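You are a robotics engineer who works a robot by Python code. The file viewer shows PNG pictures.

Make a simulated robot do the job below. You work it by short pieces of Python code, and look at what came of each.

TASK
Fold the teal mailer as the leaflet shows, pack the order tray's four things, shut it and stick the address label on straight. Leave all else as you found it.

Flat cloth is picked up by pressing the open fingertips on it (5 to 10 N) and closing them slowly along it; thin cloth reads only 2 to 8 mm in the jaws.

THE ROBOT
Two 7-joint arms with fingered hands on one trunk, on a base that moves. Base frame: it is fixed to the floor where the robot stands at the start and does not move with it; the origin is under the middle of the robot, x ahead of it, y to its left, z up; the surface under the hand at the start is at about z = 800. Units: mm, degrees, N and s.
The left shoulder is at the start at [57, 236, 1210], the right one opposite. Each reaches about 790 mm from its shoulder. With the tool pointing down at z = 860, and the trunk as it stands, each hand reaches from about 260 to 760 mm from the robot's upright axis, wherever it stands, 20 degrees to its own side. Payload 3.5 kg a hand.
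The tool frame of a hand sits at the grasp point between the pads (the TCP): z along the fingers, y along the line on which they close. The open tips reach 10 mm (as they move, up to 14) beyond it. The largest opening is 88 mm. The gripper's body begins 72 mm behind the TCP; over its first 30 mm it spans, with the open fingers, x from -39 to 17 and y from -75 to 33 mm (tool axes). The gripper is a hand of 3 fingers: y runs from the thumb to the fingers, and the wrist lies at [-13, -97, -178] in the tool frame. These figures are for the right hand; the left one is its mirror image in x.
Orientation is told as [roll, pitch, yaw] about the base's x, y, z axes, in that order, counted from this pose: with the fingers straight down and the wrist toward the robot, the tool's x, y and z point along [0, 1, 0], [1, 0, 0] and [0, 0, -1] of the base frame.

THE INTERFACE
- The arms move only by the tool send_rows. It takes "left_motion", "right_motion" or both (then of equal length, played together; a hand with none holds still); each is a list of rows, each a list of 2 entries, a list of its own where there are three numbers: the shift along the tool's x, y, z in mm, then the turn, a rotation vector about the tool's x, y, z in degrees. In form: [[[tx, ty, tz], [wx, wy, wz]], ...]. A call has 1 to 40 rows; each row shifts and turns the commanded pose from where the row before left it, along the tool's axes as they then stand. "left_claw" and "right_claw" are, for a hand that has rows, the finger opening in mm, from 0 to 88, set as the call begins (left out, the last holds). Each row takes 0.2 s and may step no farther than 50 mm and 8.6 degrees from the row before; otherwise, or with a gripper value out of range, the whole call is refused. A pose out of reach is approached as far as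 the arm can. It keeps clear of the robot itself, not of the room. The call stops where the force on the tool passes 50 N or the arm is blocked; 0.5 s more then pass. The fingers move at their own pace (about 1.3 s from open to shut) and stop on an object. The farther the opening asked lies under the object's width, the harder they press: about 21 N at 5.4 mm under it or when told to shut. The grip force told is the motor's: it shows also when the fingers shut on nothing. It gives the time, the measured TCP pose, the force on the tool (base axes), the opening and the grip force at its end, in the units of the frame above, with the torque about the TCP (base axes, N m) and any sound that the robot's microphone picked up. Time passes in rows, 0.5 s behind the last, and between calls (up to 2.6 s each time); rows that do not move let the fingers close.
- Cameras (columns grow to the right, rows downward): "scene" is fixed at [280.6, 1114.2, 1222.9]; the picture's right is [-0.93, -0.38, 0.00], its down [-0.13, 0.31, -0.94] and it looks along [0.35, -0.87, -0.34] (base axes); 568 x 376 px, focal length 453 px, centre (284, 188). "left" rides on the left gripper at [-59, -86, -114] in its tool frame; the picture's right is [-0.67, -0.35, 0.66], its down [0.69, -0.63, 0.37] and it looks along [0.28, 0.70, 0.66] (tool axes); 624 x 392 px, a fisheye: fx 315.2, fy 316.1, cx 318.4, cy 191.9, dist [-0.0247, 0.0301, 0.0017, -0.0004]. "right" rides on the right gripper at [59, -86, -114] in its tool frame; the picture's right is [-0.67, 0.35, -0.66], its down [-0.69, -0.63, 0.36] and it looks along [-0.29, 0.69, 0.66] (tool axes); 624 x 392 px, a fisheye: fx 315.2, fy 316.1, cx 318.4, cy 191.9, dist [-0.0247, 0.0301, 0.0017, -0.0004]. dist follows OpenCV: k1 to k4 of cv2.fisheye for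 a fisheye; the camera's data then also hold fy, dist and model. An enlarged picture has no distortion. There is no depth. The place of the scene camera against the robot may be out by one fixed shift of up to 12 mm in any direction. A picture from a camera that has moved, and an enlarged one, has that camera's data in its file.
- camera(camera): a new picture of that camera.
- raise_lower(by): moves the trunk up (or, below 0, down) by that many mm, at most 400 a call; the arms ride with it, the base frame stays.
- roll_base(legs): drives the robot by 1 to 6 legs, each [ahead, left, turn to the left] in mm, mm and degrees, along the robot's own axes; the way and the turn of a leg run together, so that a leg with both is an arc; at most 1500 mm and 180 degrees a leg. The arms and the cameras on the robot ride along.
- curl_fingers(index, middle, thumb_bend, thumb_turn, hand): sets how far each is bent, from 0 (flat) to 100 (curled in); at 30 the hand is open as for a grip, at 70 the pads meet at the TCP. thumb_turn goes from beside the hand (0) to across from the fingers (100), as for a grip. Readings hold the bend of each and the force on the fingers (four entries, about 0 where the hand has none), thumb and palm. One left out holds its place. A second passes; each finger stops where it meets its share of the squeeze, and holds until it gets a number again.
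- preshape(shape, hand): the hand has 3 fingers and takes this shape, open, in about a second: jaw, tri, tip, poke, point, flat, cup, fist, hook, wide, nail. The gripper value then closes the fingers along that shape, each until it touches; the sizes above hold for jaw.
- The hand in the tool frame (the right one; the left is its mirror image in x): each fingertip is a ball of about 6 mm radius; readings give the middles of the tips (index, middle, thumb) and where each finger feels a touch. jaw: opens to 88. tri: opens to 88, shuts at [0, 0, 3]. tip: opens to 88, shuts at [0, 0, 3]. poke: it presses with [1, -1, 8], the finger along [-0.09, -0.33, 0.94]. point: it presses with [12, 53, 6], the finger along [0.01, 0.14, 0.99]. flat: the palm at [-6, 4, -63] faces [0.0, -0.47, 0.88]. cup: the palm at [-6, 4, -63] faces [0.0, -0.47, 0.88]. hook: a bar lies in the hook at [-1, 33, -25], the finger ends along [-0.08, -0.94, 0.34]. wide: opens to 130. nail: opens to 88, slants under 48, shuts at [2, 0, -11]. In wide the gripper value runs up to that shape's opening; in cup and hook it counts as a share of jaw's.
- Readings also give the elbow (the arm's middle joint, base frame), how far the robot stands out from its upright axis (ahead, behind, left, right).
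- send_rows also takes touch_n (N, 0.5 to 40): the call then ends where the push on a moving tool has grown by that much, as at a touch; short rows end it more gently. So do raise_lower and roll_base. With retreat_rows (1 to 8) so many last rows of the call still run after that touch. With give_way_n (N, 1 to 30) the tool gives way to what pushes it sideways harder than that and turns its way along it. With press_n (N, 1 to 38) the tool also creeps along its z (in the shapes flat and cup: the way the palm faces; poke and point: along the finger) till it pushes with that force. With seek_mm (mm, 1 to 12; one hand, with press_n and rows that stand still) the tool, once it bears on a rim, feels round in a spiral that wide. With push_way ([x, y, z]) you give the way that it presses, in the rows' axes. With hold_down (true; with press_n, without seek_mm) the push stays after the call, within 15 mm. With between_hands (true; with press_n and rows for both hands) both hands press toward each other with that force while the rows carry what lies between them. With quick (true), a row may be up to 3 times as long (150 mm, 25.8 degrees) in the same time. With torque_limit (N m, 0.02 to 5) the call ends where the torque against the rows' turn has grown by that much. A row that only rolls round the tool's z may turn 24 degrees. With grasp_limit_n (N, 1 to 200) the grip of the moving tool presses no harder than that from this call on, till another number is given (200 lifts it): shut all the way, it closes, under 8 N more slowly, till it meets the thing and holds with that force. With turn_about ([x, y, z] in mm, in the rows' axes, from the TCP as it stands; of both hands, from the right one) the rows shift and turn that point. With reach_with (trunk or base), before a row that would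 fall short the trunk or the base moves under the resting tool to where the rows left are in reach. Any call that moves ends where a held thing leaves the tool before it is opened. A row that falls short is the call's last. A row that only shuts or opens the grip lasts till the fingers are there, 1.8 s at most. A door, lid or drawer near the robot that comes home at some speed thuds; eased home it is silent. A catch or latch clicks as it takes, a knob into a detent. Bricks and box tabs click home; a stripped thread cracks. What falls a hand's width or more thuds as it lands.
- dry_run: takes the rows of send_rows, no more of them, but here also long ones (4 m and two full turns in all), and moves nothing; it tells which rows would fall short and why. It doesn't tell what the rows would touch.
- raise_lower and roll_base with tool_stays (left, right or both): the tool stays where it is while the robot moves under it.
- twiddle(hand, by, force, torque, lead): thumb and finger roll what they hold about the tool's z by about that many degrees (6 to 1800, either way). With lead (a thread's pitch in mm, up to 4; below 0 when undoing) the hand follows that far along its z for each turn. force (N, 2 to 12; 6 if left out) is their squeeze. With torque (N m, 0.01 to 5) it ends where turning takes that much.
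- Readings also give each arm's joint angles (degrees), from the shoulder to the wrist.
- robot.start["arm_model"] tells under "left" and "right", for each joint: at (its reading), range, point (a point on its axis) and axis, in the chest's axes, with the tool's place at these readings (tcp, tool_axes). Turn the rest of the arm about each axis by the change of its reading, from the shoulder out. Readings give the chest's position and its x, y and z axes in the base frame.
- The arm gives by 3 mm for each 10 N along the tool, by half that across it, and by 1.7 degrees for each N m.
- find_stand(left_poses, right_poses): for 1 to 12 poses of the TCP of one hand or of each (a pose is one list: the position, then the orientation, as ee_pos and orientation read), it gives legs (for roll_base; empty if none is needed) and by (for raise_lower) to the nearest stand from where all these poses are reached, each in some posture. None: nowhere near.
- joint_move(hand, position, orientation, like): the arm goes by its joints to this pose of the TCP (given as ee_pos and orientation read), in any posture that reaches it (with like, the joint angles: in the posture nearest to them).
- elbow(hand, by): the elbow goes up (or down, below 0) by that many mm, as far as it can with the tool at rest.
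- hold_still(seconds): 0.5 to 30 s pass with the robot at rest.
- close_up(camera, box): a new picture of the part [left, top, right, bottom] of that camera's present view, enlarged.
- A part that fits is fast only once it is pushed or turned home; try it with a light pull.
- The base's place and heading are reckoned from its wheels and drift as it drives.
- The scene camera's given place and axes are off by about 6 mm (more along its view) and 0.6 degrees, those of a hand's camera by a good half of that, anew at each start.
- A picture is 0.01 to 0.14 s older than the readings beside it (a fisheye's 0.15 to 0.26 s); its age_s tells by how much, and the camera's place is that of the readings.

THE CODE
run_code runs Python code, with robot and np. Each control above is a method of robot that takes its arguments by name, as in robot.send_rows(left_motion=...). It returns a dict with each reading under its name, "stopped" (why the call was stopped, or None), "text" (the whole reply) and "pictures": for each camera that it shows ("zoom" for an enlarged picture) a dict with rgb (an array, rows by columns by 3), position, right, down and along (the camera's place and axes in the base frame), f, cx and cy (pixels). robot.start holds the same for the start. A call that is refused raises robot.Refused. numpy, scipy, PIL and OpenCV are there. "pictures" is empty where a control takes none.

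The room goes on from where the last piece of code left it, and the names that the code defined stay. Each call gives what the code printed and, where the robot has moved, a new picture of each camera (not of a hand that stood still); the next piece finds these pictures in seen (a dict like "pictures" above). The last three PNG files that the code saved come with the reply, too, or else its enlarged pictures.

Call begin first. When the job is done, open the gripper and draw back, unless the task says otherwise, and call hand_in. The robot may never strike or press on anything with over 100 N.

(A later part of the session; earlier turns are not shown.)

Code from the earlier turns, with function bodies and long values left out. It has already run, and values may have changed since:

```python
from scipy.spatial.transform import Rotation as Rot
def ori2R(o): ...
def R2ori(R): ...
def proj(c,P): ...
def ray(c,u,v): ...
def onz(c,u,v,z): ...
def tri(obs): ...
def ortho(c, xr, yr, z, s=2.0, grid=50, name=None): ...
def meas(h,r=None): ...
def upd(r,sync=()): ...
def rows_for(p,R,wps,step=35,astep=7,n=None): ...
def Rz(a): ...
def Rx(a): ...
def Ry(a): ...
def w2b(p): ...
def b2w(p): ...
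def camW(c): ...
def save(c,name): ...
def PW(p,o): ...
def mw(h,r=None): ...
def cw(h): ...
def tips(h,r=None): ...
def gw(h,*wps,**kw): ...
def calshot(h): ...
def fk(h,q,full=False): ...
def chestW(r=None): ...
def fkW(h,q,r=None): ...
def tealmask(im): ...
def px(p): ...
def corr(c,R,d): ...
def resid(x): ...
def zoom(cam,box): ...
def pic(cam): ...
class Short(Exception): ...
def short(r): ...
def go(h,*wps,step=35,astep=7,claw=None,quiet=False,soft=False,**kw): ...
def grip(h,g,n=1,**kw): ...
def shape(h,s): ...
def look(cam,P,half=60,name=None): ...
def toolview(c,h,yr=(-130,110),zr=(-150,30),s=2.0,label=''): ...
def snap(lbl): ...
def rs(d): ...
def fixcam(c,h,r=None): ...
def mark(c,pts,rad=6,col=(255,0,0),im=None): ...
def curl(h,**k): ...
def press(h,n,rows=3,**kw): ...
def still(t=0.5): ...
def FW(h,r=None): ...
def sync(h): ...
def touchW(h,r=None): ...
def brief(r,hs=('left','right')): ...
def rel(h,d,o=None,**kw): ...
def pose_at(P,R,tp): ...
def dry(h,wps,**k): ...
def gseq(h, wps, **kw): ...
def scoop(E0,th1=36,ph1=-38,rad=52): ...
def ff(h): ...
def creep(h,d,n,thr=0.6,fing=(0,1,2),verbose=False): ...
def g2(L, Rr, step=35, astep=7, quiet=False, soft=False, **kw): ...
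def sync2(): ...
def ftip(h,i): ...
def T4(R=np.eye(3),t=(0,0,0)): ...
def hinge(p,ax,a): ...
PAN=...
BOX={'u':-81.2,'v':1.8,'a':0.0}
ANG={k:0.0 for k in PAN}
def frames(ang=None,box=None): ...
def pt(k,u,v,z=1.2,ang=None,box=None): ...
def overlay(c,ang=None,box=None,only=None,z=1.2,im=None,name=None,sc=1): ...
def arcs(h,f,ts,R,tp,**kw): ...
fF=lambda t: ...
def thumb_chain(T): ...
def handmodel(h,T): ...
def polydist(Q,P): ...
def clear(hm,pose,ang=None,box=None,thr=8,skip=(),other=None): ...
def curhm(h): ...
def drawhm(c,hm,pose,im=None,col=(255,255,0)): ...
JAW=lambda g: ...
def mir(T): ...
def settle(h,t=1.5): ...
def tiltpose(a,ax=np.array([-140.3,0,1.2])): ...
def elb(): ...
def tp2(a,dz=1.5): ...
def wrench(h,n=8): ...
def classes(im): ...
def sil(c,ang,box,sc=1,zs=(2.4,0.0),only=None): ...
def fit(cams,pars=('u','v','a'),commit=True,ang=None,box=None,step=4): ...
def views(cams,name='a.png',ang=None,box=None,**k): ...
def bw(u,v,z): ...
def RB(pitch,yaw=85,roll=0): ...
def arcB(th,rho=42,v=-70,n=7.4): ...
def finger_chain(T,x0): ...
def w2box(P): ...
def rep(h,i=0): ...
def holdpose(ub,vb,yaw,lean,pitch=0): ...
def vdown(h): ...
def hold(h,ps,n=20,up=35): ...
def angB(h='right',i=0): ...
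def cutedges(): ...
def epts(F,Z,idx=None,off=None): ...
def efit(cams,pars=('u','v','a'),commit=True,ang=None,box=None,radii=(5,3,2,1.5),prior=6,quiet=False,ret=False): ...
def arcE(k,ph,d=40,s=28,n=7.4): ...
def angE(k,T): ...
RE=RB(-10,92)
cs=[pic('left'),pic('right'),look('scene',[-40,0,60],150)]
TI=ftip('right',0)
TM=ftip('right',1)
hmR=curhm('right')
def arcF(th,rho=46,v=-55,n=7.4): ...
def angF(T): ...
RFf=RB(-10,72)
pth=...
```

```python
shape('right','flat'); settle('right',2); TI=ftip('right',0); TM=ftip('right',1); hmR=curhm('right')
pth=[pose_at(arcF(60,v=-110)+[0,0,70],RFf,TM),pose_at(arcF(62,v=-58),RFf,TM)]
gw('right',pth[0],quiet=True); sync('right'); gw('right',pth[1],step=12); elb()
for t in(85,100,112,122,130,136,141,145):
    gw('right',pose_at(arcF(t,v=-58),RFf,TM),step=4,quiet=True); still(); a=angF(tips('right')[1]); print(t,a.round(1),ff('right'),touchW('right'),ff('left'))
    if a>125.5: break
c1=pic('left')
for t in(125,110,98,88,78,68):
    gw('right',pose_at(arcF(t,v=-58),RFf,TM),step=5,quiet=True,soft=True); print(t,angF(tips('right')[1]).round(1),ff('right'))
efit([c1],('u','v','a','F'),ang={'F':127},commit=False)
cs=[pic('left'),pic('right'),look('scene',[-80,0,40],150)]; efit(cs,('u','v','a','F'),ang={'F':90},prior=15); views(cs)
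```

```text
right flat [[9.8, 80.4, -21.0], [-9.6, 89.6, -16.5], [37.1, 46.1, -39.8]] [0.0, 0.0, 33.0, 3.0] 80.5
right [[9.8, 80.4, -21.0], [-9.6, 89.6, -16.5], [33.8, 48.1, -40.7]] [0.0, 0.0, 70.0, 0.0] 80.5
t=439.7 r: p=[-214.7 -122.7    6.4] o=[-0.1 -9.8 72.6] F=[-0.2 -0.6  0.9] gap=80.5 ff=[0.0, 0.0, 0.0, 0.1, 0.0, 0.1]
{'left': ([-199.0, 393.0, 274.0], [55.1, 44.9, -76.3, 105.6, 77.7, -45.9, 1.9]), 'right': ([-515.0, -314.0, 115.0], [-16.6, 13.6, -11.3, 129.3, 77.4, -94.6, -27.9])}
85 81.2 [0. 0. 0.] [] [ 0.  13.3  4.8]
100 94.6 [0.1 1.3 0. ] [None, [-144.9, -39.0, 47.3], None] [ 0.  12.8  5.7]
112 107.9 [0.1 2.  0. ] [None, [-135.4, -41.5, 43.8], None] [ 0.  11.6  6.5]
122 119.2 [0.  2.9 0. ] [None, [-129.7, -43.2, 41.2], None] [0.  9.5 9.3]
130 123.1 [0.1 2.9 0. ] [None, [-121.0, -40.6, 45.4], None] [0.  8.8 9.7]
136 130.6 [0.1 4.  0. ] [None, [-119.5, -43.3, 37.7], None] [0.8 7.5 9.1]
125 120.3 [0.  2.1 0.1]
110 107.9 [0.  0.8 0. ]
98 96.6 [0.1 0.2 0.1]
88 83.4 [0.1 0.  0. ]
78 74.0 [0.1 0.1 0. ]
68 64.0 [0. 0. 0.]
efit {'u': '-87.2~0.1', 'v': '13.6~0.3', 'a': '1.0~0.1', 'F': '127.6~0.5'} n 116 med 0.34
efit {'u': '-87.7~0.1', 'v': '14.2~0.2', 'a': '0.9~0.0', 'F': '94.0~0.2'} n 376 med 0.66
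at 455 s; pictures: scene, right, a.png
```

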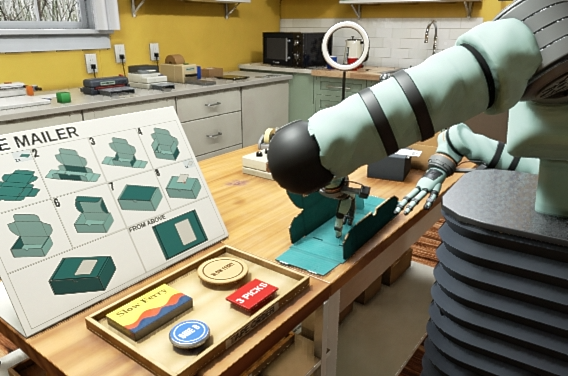

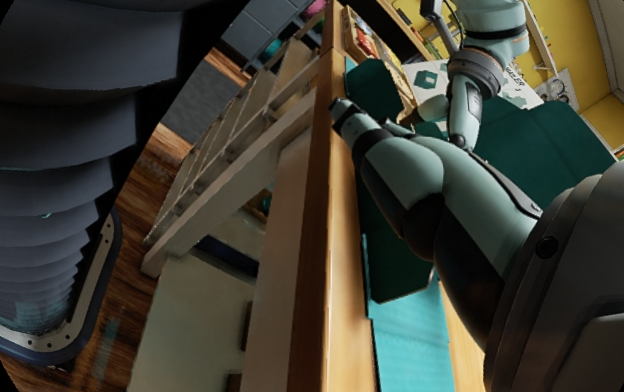

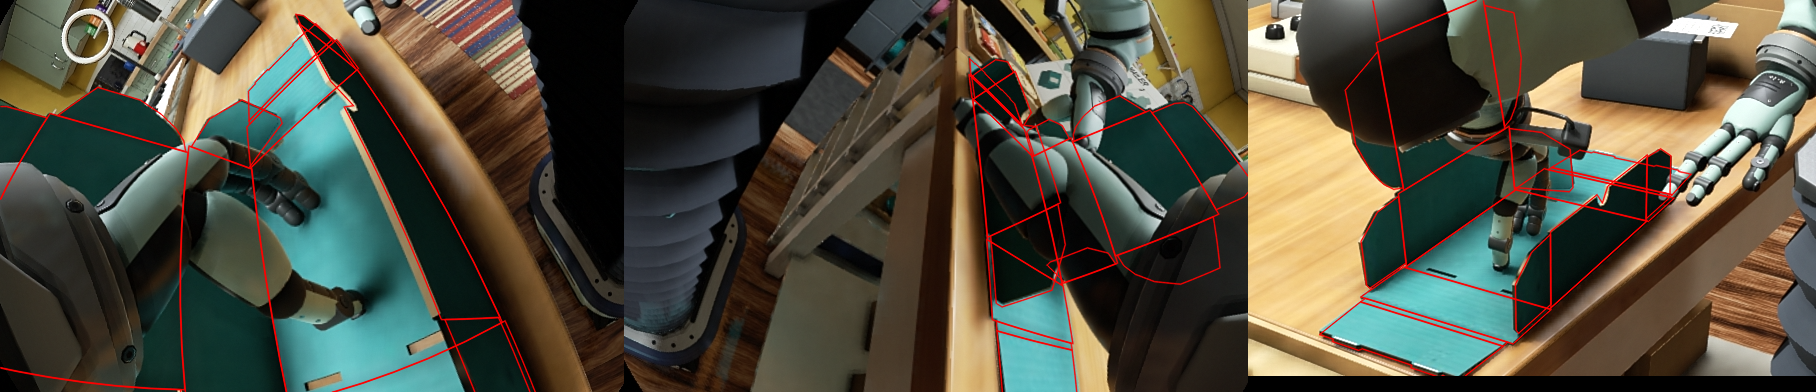

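```python
RE=RB(-8,85)
for ph in(-15,20,50,80,100,118): print(ph,clear(hmR,pose_at(arcE('feR',ph),RE,TM),{'feR':max(ph,0),'F':92},thr=7,other=(curhm('left'),mw('left'))))
ANG['F']=92
gw('right',pose_at(arcF(62,v=-130,rho=36),RFf,TM),pose_at(arcE('feR',-15),RE,TM),step=10,quiet=True); sync('right')
for ph in(0,20,40,60,80,95,108,118):
    gw('right',pose_at(arcE('feR',ph),RE,TM),step=4,quiet=True); print(ph,angE('feR',tips('right')[1]).round(1),ff('right'),touchW('right'))
c1=pic('left')
for ph in(105,92,80,70):
    gw('right',pose_at(arcE('feR',ph),RE,TM),step=4,quiet=True,soft=True); print(ph,angE('feR',tips('right')[1]).round(1),ff('right'))
gw('right',pose_at(bw(-20,-150,50),RE,TM),step=12,soft=True,quiet=True); still()
efit([c1],('F','feR'),ang={'feR':116},commit=False,prior=15,radii=(8,4,2))
cs=[pic('left'),pic('right'),look('scene',[-80,0,40],150)]; efit(cs,('u','v','a','F','feR','beR','B'),ang={'feR':88},prior=15,radii=(8,4,2,1.5)); views(cs)
```

```text
-15 {}
20 {'midtip-feR': -0.7, 'mid-feR': 3.2}
50 {'midtip-feR': -0.4}
80 {'midtip-feR': 0.0}
100 {'midtip-feR': 0.4, 'idxtip-feR': 4.7}
118 {'idx-feR': 4.2, 'midtip-feR': 0.6, 'idxtip-feR': -1.8}
0 -0.7 [0.1 0.  0. ] []
20 16.2 [0.1 1.2 0. ] [None, [-135.1, -113.6, 28.0], None]
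40 26.6 [0.1 7.4 0. ] [None, [-128.7, -110.3, 27.5], None]
60 61.7 [0.  0.8 0. ] [None, [-101.3, -100.1, 30.2], None]
80 73.5 [0.  0.7 0.1] [None, [-102.6, -89.4, 28.6], None]
95 89.9 [0.  1.1 0. ] [None, [-105.8, -77.7, 29.0], None]
108 102.9 [0.  0.8 0. ] [None, [-107.6, -67.2, 29.5], None]
118 112.6 [2.5 0.  0. ] [[-128.3, -68.8, 30.5], None, None]
105 103.8 [0.1 0.3 0. ]
92 88.3 [0.  0.3 0.1]
80 77.2 [0.  0.1 0. ]
70 67.1 [0.1 0.  0.1]
efit {'F': '92.1~0.2', 'feR': '114.8~1.3'} n 70 med 0.83
efit {'u': '-85.7~0.1', 'v': '15.4~0.2', 'a': '2.3~0.0', 'F': '88.1~0.2', 'feR': '84.1~0.6', 'beR': '88.8~0.7', 'B': '81.6~0.1'} n 375 med 0.49
at 474 s; pictures: scene, right, a.png
```

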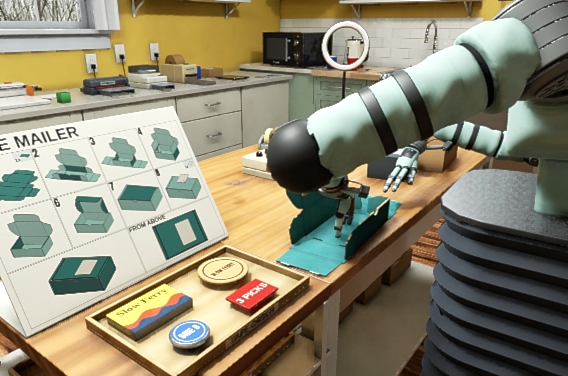

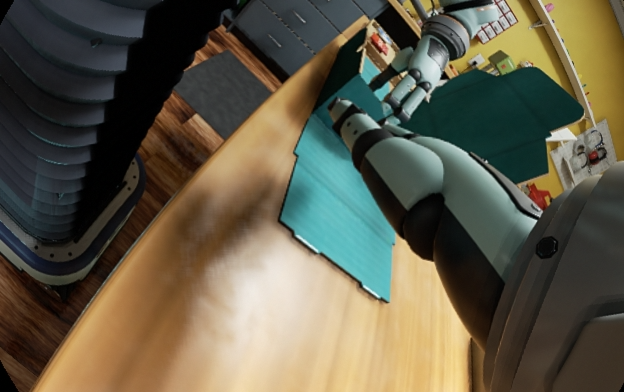

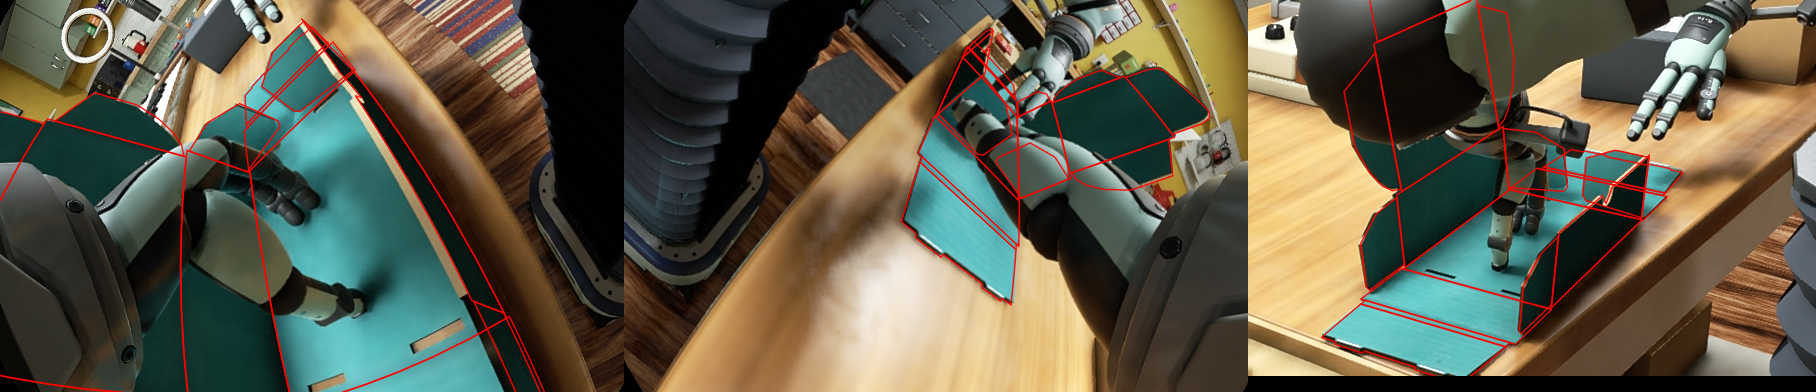

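```python
sync2(); rel('left',[0,0,25],quiet=True,soft=True); sync('left')
gw('left',([-85,45,100],[0,0,-78]),([-70,200,120],[0,0,-80]),quiet=True)
shape('left','flat'); settle('left',1.5); curl('left',thumb_bend=25,thumb_turn=0); settle('left',2)
gw('right',([-90,-170,120],[0,0,80]),quiet=True); shape('right','jaw'); grip('right',55,n=4); settle('right',1)
def holdpose(ub,vb,yaw,lean=0,pitch=0):
    R=Rz(BOX['a'])@ori2R([0,pitch,yaw]); R=Rot.from_rotvec(R[:,1]*np.radians(lean)).as_matrix()@R
    return pose_at(bw(ub,vb,9),R,[0,0,3])
HP=holdpose(5,-18,80); print(clear(curhm('right'),HP,thr=10,skip=('idxtip','midtip','thumbtip')))
gw('right',(HP[0]+[0,0,90],HP[1]),quiet=True); hold('right',HP,18); elb()
cs=[pic('left'),pic('right'),look('scene',[-80,0,40],150)]; efit(cs,('u','v','a','F','B','lid','feL','beL'),prior=10); views(cs)
TI=ftip('left',0); TM=ftip('left',1); hmL=curhm('left'); RE=RB(-10,-92)
for ph in(-15,20,50,80,100): print(ph,clear(hmL,pose_at(arcE('beL',ph,s=25),RE,TI),{'beL':max(ph,0)},thr=10,other=(curhm('right'),mw('right'))))
dry('left',[pose_at(arcE('beL',-25,d=90)+[0,0,30],RE,TI)]+[pose_at(arcE('beL',ph,s=25),RE,TI) for ph in(-15,30,60,100)]);
```

```text
left flat [[-9.4, 77.4, -15.5], [8.5, 87.1, -14.1], [-39.7, 43.9, -38.1]] [5.0, 2.0, 71.0, 21.0] 80.6
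left [[-10.3, 78.6, -17.7], [9.0, 89.4, -16.2], [-33.5, 47.4, -38.8]] [1.0, 1.0, 70.0, 0.0] 0.0
left [[-10.3, 78.6, -17.7], [9.0, 89.4, -16.2], [-73.2, 20.3, -47.6]] [0.0, 1.0, 33.0, 3.0] [0.0, 0.1, 0.0, 0.0, 0.1, 0.0]
left [[-10.4, 80.5, -18.7], [9.0, 89.4, -16.2], [-91.3, -27.3, -69.4]] [0.0, 1.0, 34.0, 1.0] 128.4
right jaw [[5.3, 53.5, 0.7], [-9.5, 53.2, 2.8], [10.2, -41.5, 3.2]] [27.0, 28.0, 33.0, 87.0] 83.7
right [[5.0, 33.5, 3.9], [-9.1, 33.0, 2.7], [-0.2, -34.1, 3.0]] [45.0, 45.0, 43.0, 99.0] 57.7
{'mid-base': 9.8}
t=496.5 r: p=[-82.7  -1.7  12.4] o=[ 0.4 -0.2 82.2] F=[ 0.2 -0.4 15.6] gap=54.0 ff=[3.7, 4.8, 0.1, 0.1, 7.7, 0.1] touch=[[-85.2, 34.1, 2.4], [-69.8, 27.8, 2.7], [-91.6, -40.1, 3.5]]
{'left': ([-271.0, 492.0, 377.0], [55.5, 76.0, -65.8, 114.6, 117.1, -51.8, -29.0]), 'right': ([-285.0, -293.0, 131.0], [26.1, 14.7, -33.5, 99.7, 74.2, -91.9, -8.4])}
efit {'u': '-85.1~0.1', 'v': '15.7~0.2', 'a': '2.7~0.0', 'F': '87.0~0.2', 'B': '80.0~0.3', 'lid': '-2.0~0.4', 'feL': '0.7~0.3', 'beL': '1.5~0.3'} n 371 med 0.46
-15 {'idx-beL': 7.3, 'idxtip-beL': 8.2, 'thumb-tray': 7.6, 'thumbtip-tray': 7.6}
20 {'idx-beL': 0.8, 'idxtip-beL': 0.2}
50 {'idx-beL': 4.5, 'midtip-beL': 3.6, 'idxtip-beL': 0.2}
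80 {'idx-beL': 6.8, 'midtip-beL': -6.0, 'idxtip-beL': 0.2, 'mid-beL': 3.1}
100 {'idx-beL': 7.2, 'midtip-beL': -6.5, 'idxtip-beL': 0.2, 'mid-beL': -3.1}
10 every row is in reach
left fingertips at the last pose, as now bent (base frame): [[522.0, 279.0, 833.0], [539.0, 266.0, 830.0], [466.0, 408.0, 862.0]]
at 496 s; pictures: scene, right, left, a.png
```

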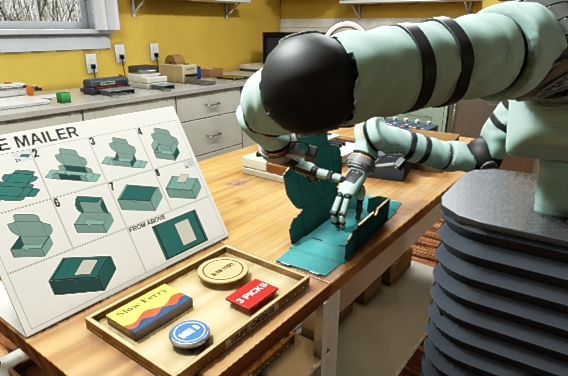

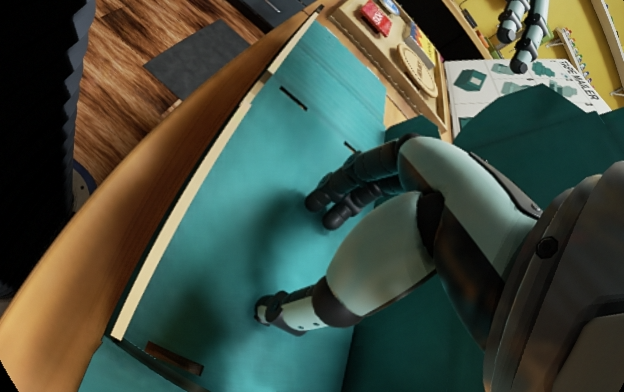

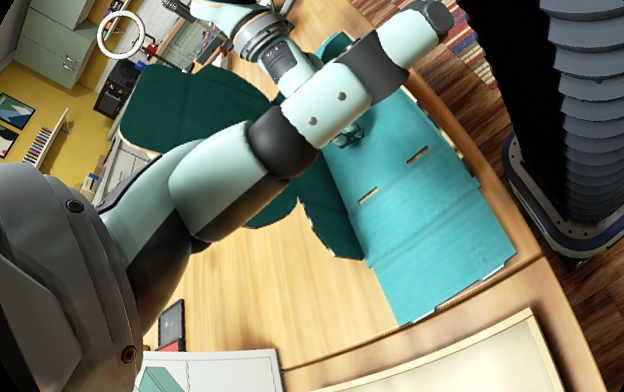

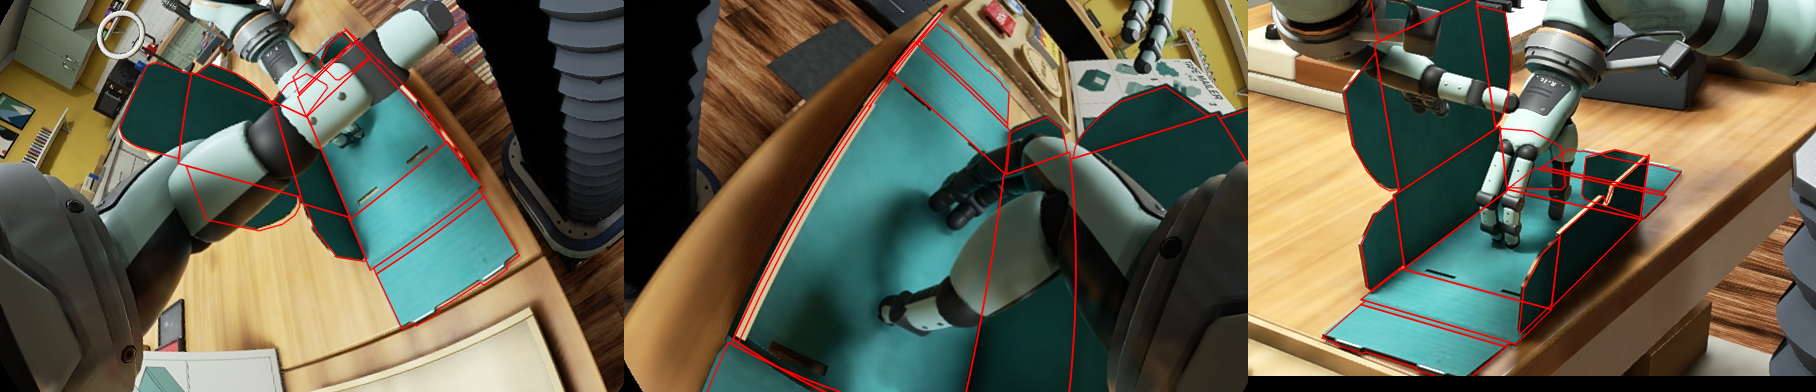

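```python
RE=RB(-5,-92); sync('left')
gw('left',pose_at(bw(10,185,120),RE,TI),pose_at(bw(82,185,90),RE,TI),quiet=True); sync('left')
gw('left',pose_at(arcE('beL',-18,d=75,s=27),RE,TI),pose_at(arcE('beL',-15,s=27),RE,TI),step=10); elb()
for ph in(5,22,38,54,70,85,100):
    gw('left',pose_at(arcE('beL',ph,s=27),RE,TI),step=4,quiet=True); print(ph,angE('beL',tips('left')[0]).round(1),ff('left'),touchW('left'))
for ph in(90,78,64):
    gw('left',pose_at(arcE('beL',ph,s=27),RE,TI),step=4,quiet=True,soft=True); print(ph,angE('beL',tips('left')[0]).round(1),ff('left'))
gw('left',pose_at(bw(20,150,55),RB(0,-90),TI),step=12,soft=True,quiet=True); still()
cs=[pic('left'),pic('right'),look('scene',[-80,40,40],150)]; efit(cs,('u','v','a','F','B','lid','beL'),ang={'beL':86},prior=15,radii=(8,4,2,1.5)); views(cs)
```

```text
t=502.6 l: p=[  1.2 225.6  -1.9] o=[ -0.1  -4.9 -89.1] F=[-0.1  0.1  0.3] gap=128.7 ff=[0.1, 0.0, 0.0, 0.0, 0.0, 0.0]
{'left': ([-234.0, 435.0, 283.0], [49.1, 54.0, -63.5, 73.7, 135.6, -64.1, -66.9]), 'right': ([-288.0, -294.0, 132.0], [26.1, 14.6, -33.5, 99.5, 74.1, -91.5, -8.8])}
5 -0.9 [0.1 0.1 0. ] []
22 15.0 [0.8 0.  0. ] [[-35.8, 148.4, 29.4], None, None]
38 32.5 [1.4 0.  0. ] [[-47.2, 139.3, 29.9], None, None]
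54 46.6 [1.4 0.1 0.1] [[-53.4, 134.6, 31.8], None, None]
70 63.7 [0.9 0.7 0. ] [[-61.1, 124.4, 33.9], [-42.6, 114.6, 29.8], None]
85 80.6 [0.1 5.5 0. ] [None, [-37.6, 107.7, 30.7], None]
100 99.8 [0.  2.2 0. ] [None, [-41.9, 94.4, 30.4], None]
90 88.1 [0.1 1.  0. ]
78 74.4 [0.  0.3 0. ]
64 59.8 [0. 0. 0.]
efit {'u': '-85.4~0.1', 'v': '15.1~0.2', 'a': '2.6~0.0', 'F': '87.5~0.2', 'B': '75.2~0.3', 'lid': '2.6~0.5', 'beL': '85.8~0.6'} n 319 med 0.5
at 514 s; pictures: scene, left, a.png
```

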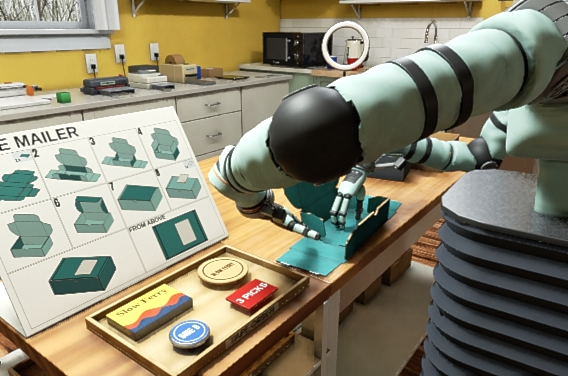

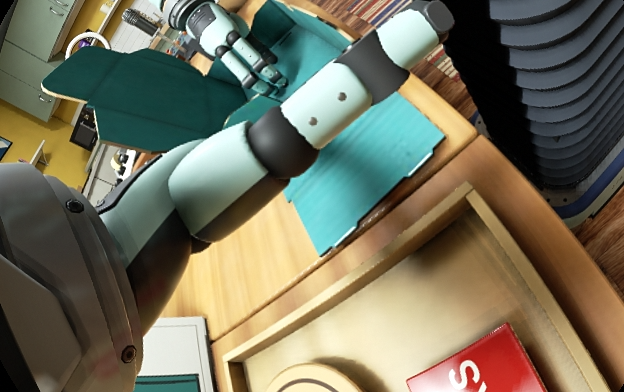

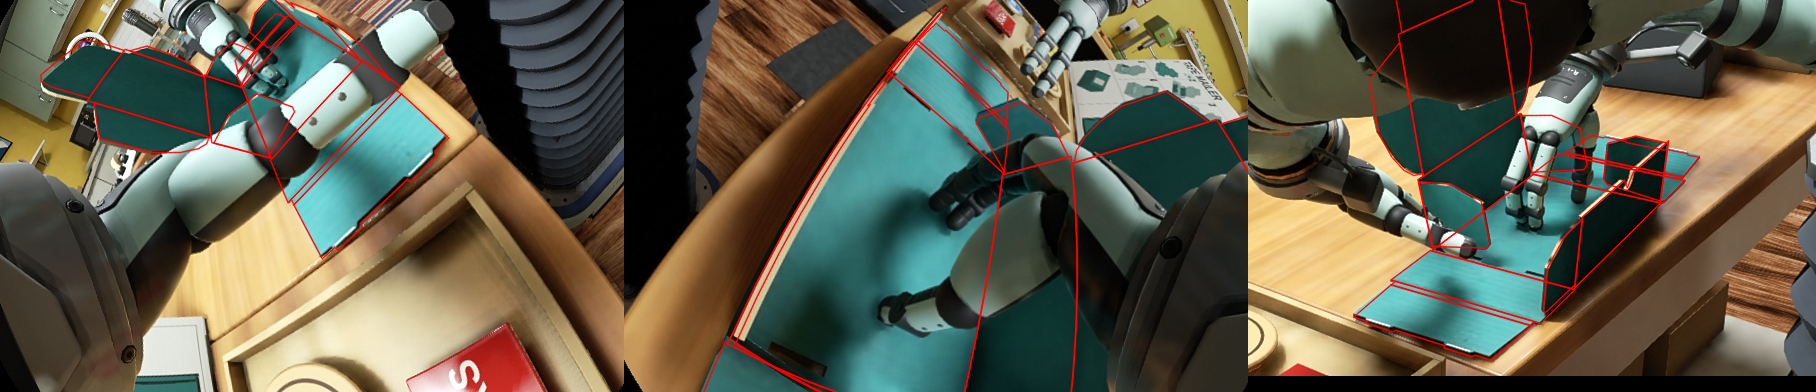

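```python
ANG['B']=76.5; ANG['lid']=0.5
gw('left',pose_at(bw(0,175,95),RB(0,-88),TI),quiet=True); shape('left','flat'); settle('left',2); TI=ftip('left',0); TM=ftip('left',1); hmL=curhm('left')
RE=RB(0,-85); SE=20
pth=[pose_at(arcE('feL',-25,d=50,s=SE)+[0,0,75],RE,TM),pose_at(arcE('feL',-18,d=42,s=SE),RE,TM)]
for ph in(-15,20,50,80,100,118): print(ph,clear(hmL,pose_at(arcE('feL',ph,s=SE,d=42),RE,TM),{'feL':max(ph,0)},thr=9,other=(curhm('right'),mw('right'))))
r=dry('left',pth+[pose_at(arcE('feL',ph,s=SE),RE,TM) for ph in(30,60,118)])
if 'every row' in r['text']:
    gw('left',pth[0],quiet=True); sync('left'); gw('left',pth[1],step=12); elb()
    for ph in(0,14,28,42,60,80,95,108,119):
        gw('left',pose_at(arcE('feL',ph,s=SE,d=42),RE,TM),step=4,quiet=True); print(ph,angE('feL',tips('left')[1]).round(1),ff('left'),touchW('left'))
        if ff('left').max()>6: break
    cs=[pic('right'),look('scene',[-80,40,40],150)]; efit(cs,('u','v','a','F','feL'),ang={'feL':115},prior=15,radii=(8,4,2,1.5)); views(cs)
```

```text
left flat [[-8.9, 77.7, -16.5], [8.8, 89.5, -16.7], [-34.8, 47.1, -39.4]] [2.0, 0.0, 32.0, 9.0] 0.0
left [[-8.9, 77.7, -16.5], [8.8, 89.5, -16.7], [-33.7, 47.5, -38.8]] [1.0, 0.0, 32.0, 0.0] 0.0
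-15 {}
20 {'midtip-feL': 0.2, 'mid-feL': 2.8}
50 {'midtip-feL': 0.2, 'mid-feL': 7.1}
80 {'midtip-feL': 0.2}
100 {'midtip-feL': 0.2, 'idxtip-feL': 7.0}
118 {'idx-feL': 6.8, 'midtip-feL': 0.2, 'idxtip-feL': 0.5, 'mid-feL': 8.2}
11 every row is in reach
left fingertips at the last pose, as now bent (base frame): [[462.0, 290.0, 825.0], [479.0, 278.0, 824.0], [439.0, 322.0, 847.0]]
t=521.1 l: p=[-190.6  226.6    4.4] o=[  0.1  -0.1 -82.4] F=[-0.1 -0.5  0.3] gap=0.0 ff=[0.0, 0.0, 0.1, 0.0, 0.1, 0.0]
{'left': ([-337.0, 516.0, 339.0], [33.4, 79.1, -70.6, 122.7, 94.8, -33.4, -38.0]), 'right': ([-290.0, -293.0, 131.0], [26.1, 14.6, -33.5, 99.5, 74.1, -91.5, -8.8])}
0 3.5 [0.  0.4 0. ] [None, [-150.3, 146.0, 21.5], None]
14 15.9 [0. 1. 0.] [None, [-142.6, 142.5, 20.7], None]
28 29.3 [0.  1.2 0. ] [None, [-131.6, 141.1, 21.7], None]
42 45.5 [0.  1.1 0.1] [None, [-120.1, 134.6, 22.4], None]
60 61.3 [0.  0.9 0. ] [None, [-112.2, 125.1, 20.6], None]
80 76.9 [0.  0.7 0.1] [None, [-103.5, 114.6, 20.3], None]
95 95.1 [0.1 0.8 0.1] [None, [-106.3, 100.6, 23.6], None]
108 105.2 [0.  0.8 0.1] [None, [-105.7, 92.0, 24.6], None]
119 112.3 [1.1 0.1 0.1] [[-127.6, 95.7, 24.5], None, None]
efit {'u': '-85.6~0.1', 'v': '15.4~0.2', 'a': '2.5~0.0', 'F': '89.3~0.2', 'feL': '115.6~0.6'} n 209 med 0.42
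at 530 s; pictures: scene, left, a.png
```

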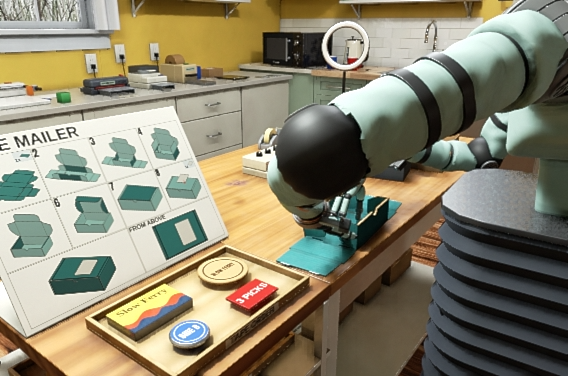

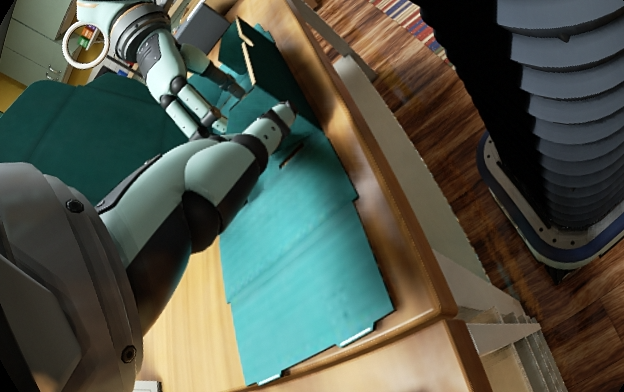

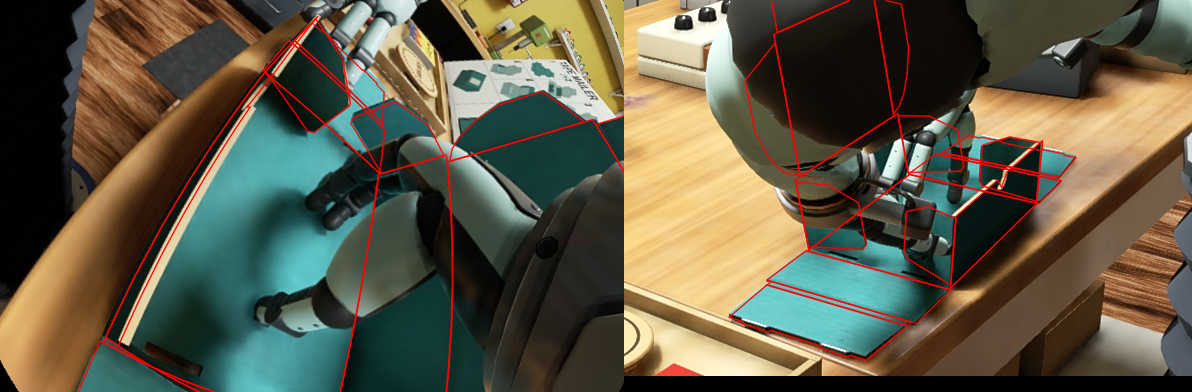

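```python
for ph in(124,110,95,80,68):
    gw('left',pose_at(arcE('feL',ph,s=SE,d=42),RE,TM),step=4,quiet=True,soft=True); print(ph,ff('left'))
gw('left',pose_at(bw(-20,140,45),RE,TM),pose_at(bw(-20,150,110),RE,TM),step=12,soft=True,quiet=True)
shape('left','jaw'); settle('left',1); gw('left',([-90,200,110],[0,5,-55]),quiet=True); still()
cs=[pic('left'),pic('right'),look('scene',[-80,20,60],150)]
efit(cs,('u','v','a','F','B','lid','feL','beL','feR','beR'),ang={'feL':89},prior=15,radii=(8,4,2,1.5)); views(cs)
```

```text
124 [1.6 0.  0. ]
110 [0.9 0.  0. ]
95 [0.  0.1 0. ]
80 [0. 0. 0.]
68 [0.1 0.1 0. ]
left jaw [[-4.6, 53.3, 1.0], [9.1, 52.9, 3.8], [-8.8, -43.5, 2.8]] [28.0, 28.0, 33.0, 87.0] 81.5
left [[-5.0, 49.2, 2.1], [9.1, 49.6, 3.3], [0.7, -51.1, 0.8]] [30.0, 30.0, 34.0, 97.0] 82.7
efit {'u': '-85.4~0.1', 'v': '15.4~0.2', 'a': '2.7~0.0', 'F': '85.2~0.2', 'B': '74.9~0.2', 'lid': '2.2~0.4', 'feL': '81.8~0.6', 'beL': '87.1~0.4', 'feR': '81.9~0.7', 'beR': '94.2~1.0'} n 412 med 0.56
at 541 s; pictures: scene, left, a.png
```

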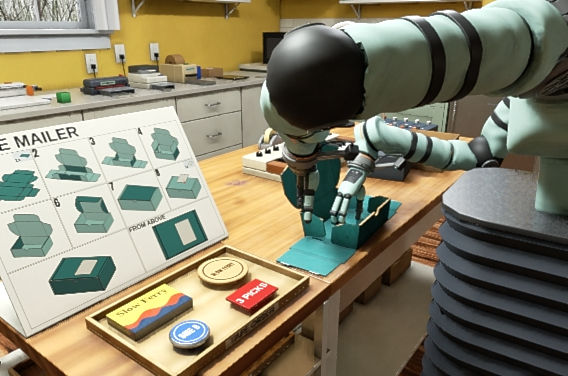

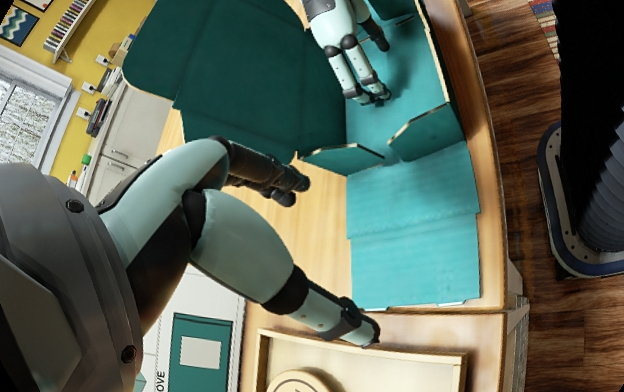

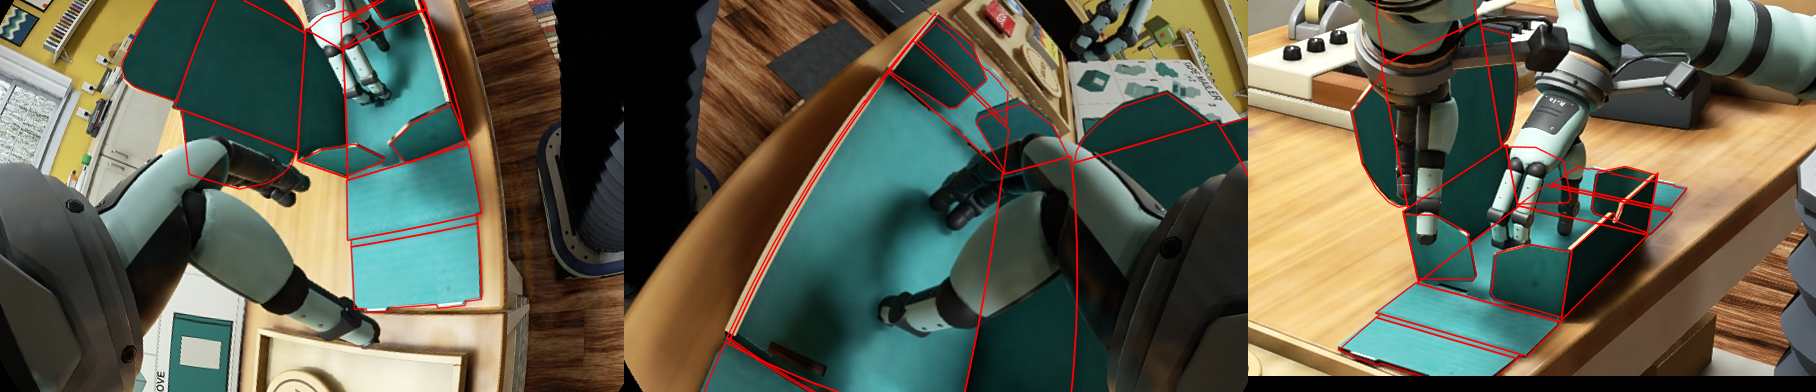

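```python
sync2(); rel('right',[0,0,25],quiet=True,soft=True); sync('right'); rel('right',[-10,0,70],quiet=True); gw('right',([-130,-200,130],[0,5,55]),quiet=True)
def Tbox(b=None): return frames(box=b)['base']
def pinch_front(h,vb,s=38):
    grip(h,30,n=3); R=Rz(BOX['a'])@ori2R([0,ANG['F']-90,0]); ps=pose_at(pt('F',-59.3-s,vb),R,[0,-1,3])
    sync(h); gw(h,(ps[0]+[0,0,55],R),quiet=True); sync(h); gw(h,ps,step=15,quiet=True)
    r=grip(h,0,n=4,grasp_limit_n=12); brief(r,(h,))
def carry(h,b,dz=0,step=6):
    M=Tbox(b)@np.linalg.inv(Tbox()); p,R=cw(h); gw(h,(M[:3,:3]@p+M[:3,3]+[0,0,dz],M[:3,:3]@R),step=step,astep=2); BOX.update(b)
def unpinch(h,up=55,g=30):
    grip(h,g,n=3); sync(h); rel(h,[0,0,up],soft=True,quiet=True)
pinch_front('left',35)
carry('left',{'u':-146,'v':5,'a':-2}); unpinch('left')
gw('left',([-130,170,130],[0,5,-55]),quiet=True); still()
cs=[pic('left'),pic('right'),look('scene',[-140,20,60],150)]
fit(cs,('u','v','a')); efit(cs,('u','v','a','F','B','lid','feL','beL','feR','beR'),prior=15); views(cs)
ortho(cs[1],(-230,-60),(-260,0),0,3,10,'b.png');ortho(cs[0],(-230,-60),(60,320),0,3,10,'c.png');
```

```text
t=554.9 l: p=[-148.5   48.9   42. ] o=[-0.1 -4.6  3.1] F=[ 0.1 -0.2  0.1] gap=0.0 ff=[9.5, 3.3, 0.1, 0.1, 13.0, 0.0] touch=[[-149.0, 40.1, 39.4], [-148.8, 58.2, 38.7], [-151.9, 48.1, 39.8]]
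t=557.3 l: p=[-207.5   42.6   42.8] o=[-0.3 -4.7 -1.7] F=[ 0.  -0.5  0.7] gap=0.0 ff=[8.6, 2.9, 0.0, 0.0, 11.7, 0.0] touch=[[-208.7, 38.6, 39.7], [-207.4, 51.3, 41.7], [-210.4, 42.7, 39.3]]
t=561.4 l: p=[-201.7   52.9  100. ] o=[ 0.  -4.1 -5.6] F=[0.2 1.2 0. ] gap=29.4 ff=[0.0, 0.0, 0.1, 0.0, 0.1, 0.0]
  left hand out of reach, approached as far as the arm can: row 1 (row 1: joint 4 at its end (1 is at the shoulder); short by 9.0 mm and 3.0 degrees)
Traceback (most recent call last):
  File "code78", line 14, in <module>
    gw('left',([-130,170,130],[0,5,-55]),quiet=True); still()
    ~~^^^^^^^^^^^^^^^^^^^^^^^^^^^^^^^^^^^^^^^^^^^^^^
  File "code9", line 23, in gw
    return go(h,*out,**kw)
  File "code15", line 18, in go
    if (short(r) or (r['stopped'] and 'touch_n' not in kw)) and not soft: raise Short()
                                                                          ^^^^^^^^^^^^^
Short
at 561 s; pictures: scene, right, left
```

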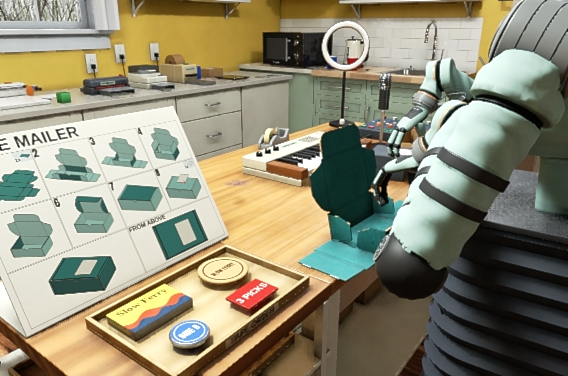

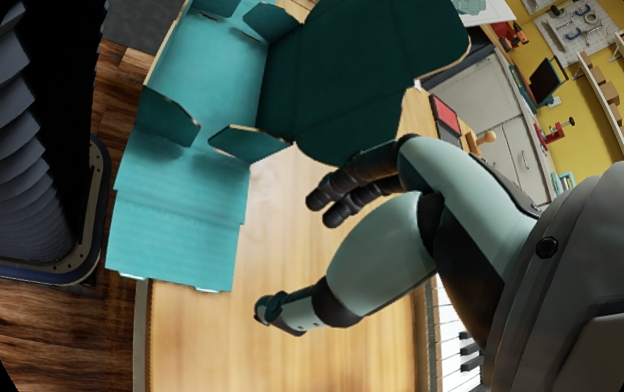

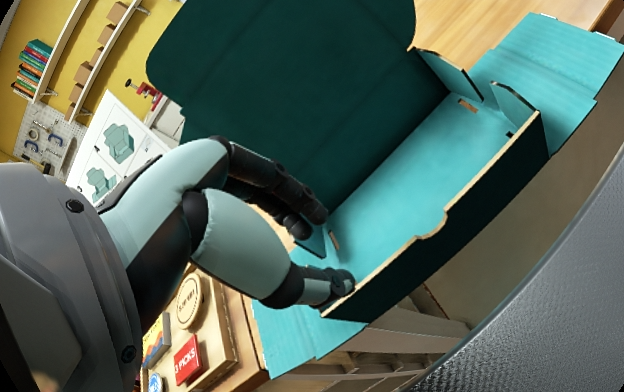

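```python
sync('left'); gw('left',([-160,70,105],[0,0,-20]),([-130,170,120],[0,5,-55]),quiet=True); still(); elb()
cs=[pic('left'),pic('right'),look('scene',[-140,20,60],150)]
fit(cs,('u','v','a')); efit(cs,('u','v','a','F','B','lid','feL','beL','feR','beR'),prior=15); views(cs)
ortho(cs[1],(-230,-60),(-260,0),0,3,10,'b.png');ortho(cs[0],(-230,-60),(60,320),0,3,10,'c.png');
```

```text
{'left': ([-319.0, 485.0, 286.0], [28.4, 64.1, -36.9, 135.6, 82.3, -78.1, 32.0]), 'right': ([-359.0, -454.0, 193.0], [11.0, 45.4, -10.7, 136.8, 92.1, -105.5, 27.2])}
fit {'u': -150.3, 'v': 3.0, 'a': -5.0}
efit {'u': '-151.4~0.1', 'v': '3.0~0.1', 'a': '-5.0~0.0', 'F': '86.6~0.2', 'B': '74.9~0.3', 'lid': '3.0~0.5', 'feL': '83.2~0.4', 'beL': '86.5~0.4', 'feR': '84.6~0.5', 'beR': '90.5~0.5'} n 463 med 0.6
at 565 s; pictures: scene, left, a.png, b.png, c.png
```

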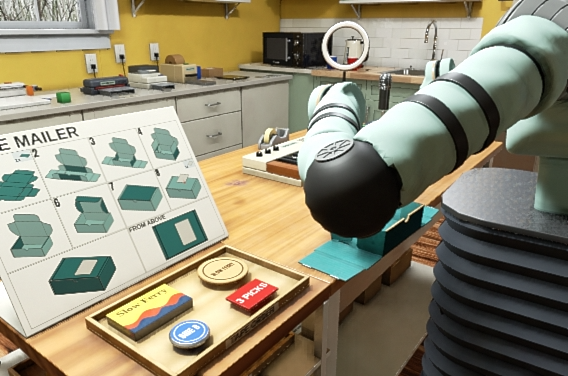

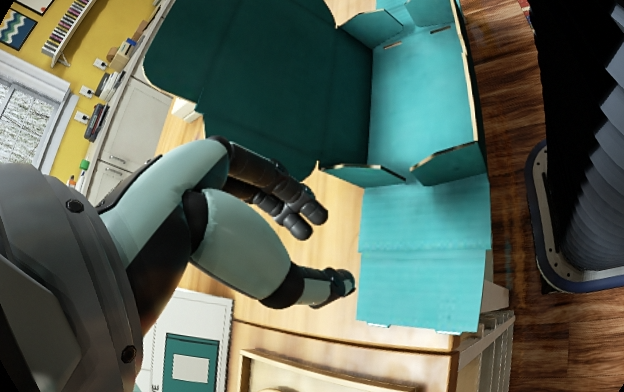

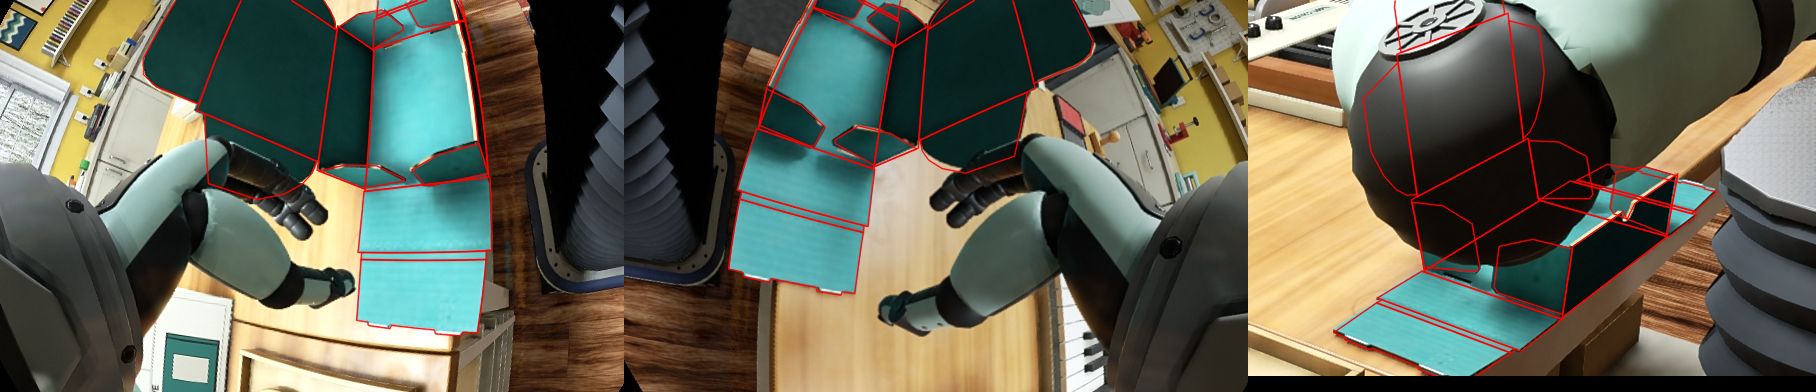

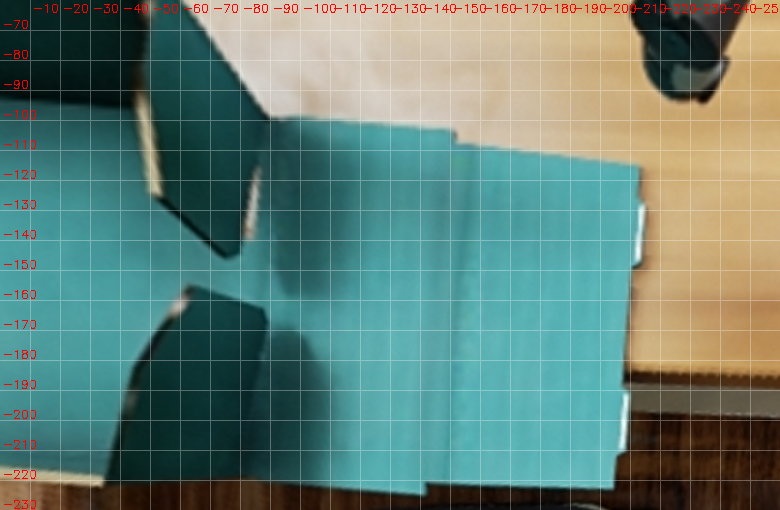

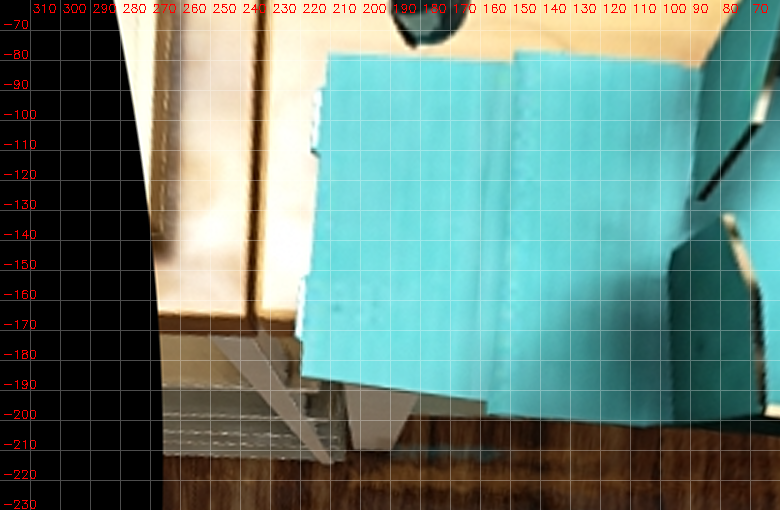

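```python
def sang(n,th,ps): return {'o'+n:th,'s'+n:ps/2,'i'+n:ps/2}
def arcS(n,th,ps,d=38,ub=0,nn=7.4): return pt('i'+n,ub,(158+d)*(1 if n=='L' else -1),1.2-nn,ang=sang(n,th,ps))
grip('left',40,n=2); settle('left',1); HP=holdpose(14,38,-80); print(clear(curhm('left'),HP,sang('R',90,100),thr=10,skip=('idxtip','midtip','thumbtip')))
gw('left',(HP[0]+[0,0,90],HP[1]),quiet=True); hold('left',HP,20)
shape('right','flat'); settle('right',2); TI=ftip('right',0); TM=ftip('right',1); hmR=curhm('right')
cs=[pic('left'),look('scene',[-140,20,60],150)]; efit(cs,('u','v','a'))
UB=-33
SA=[(0,0,50,UB,-12),(6,4,46,UB,-12),(14,10,42,UB,-14),(24,17,40,-25,-16),(36,22,38,-15,-16),(50,24,38,-5,-14),(64,25,38,5,-12),(78,26,38,8,-8),(89,30,38,8,-5),(90,48,38,8,-2),(90,66,38,8,0),(90,84,38,8,3),(90,100,38,8,6)]
def sapose(n,row):
    th,ps,d,ub,pit=row; return pose_at(arcS(n,th,ps,d,ub),RB(pit,88 if n=='R' else -88),TM)
st=[pose_at(bw(UB,-245,50),RB(-12,88),TM),pose_at(bw(UB,-238,-14),RB(-12,88),TM),pose_at(bw(UB,-210,-14),RB(-12,88),TM)]
print([(s[0]+s[1]@TM).round() for s in st])
for row in SA: print(row,clear(hmR,sapose('R',row),sang('R',*row[:2]),thr=5,other=(curhm('left'),mw('left'))))
dry('right',st+[sapose('R',r) for r in SA],step=48,astep=8.4);
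```

```text
left [[-4.9, 26.3, 3.0], [9.2, 26.0, 2.9], [1.2, -26.1, 2.6]] [52.0, 52.0, 53.0, 100.0] 38.0
{'mid-base': 8.6}
t=573.5 l: p=[-133.4   40.1   12.4] o=[ -0.1  -0.3 -84.8] F=[ 0.   0.9 16.7] gap=40.4 ff=[5.5, 5.5, 0.0, 0.0, 8.4, 0.0] touch=[[-139.7, 12.9, 2.1], [-123.5, 16.1, 2.8], [-139.3, 69.6, 3.5]]
right flat [[9.7, 78.0, -18.1], [-9.0, 87.2, -13.6], [40.9, 43.1, -37.1]] [3.0, 2.0, 72.0, 23.0] 80.6
right [[10.1, 79.9, -20.1], [-8.6, 89.5, -15.8], [33.7, 48.0, -40.4]] [1.0, 0.0, 70.0, 0.0] 80.6
efit {'u': '-150.7~0.1', 'v': '0.7~0.1', 'a': '-4.8~0.1'} n 174 med 0.49
[array([-204., -241.,   50.]), array([-203., -234.,  -14.]), array([-201., -206.,  -14.])]
(0, 0, 50, -33, -12) {'midtip-iR': -4.1, 'idxtip-iR': -0.3, 'mid-iR': -3.1}
(6, 4, 46, -33, -12) {'idx-iR': 3.9, 'midtip-iR': -5.7, 'idxtip-iR': -0.4, 'mid-iR': -5.7}
(14, 10, 42, -33, -14) {'idx-iR': 2.5, 'midtip-iR': -2.3, 'idxtip-iR': 0.4, 'mid-iR': -2.3}
(24, 17, 40, -25, -16) {'midtip-iR': 0.2, 'mid-iR': 2.6}
(36, 22, 38, -15, -16) {'midtip-iR': 0.2}
(50, 24, 38, -5, -14) {'midtip-iR': 0.2}
(64, 25, 38, 5, -12) {'midtip-iR': 0.2}
(78, 26, 38, 8, -8) {'midtip-iR': 0.2}
(89, 30, 38, 8, -5) {'midtip-iR': 0.2}
(90, 48, 38, 8, -2) {'midtip-iR': 0.2}
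(90, 66, 38, 8, 0) {'midtip-iR': 0.2}
(90, 84, 38, 8, 3) {'midtip-iR': 0.2}
(90, 100, 38, 8, 6) {'midtip-iR': 0.2, 'idxtip-iR': 3.9}
20 every row is in reach
right fingertips at the last pose, as now bent (base frame): [[393.0, 144.0, 871.0], [414.0, 145.0, 865.0], [360.0, 124.0, 893.0]]
at 576 s; pictures: scene, right, left, 851_zoom.png
```

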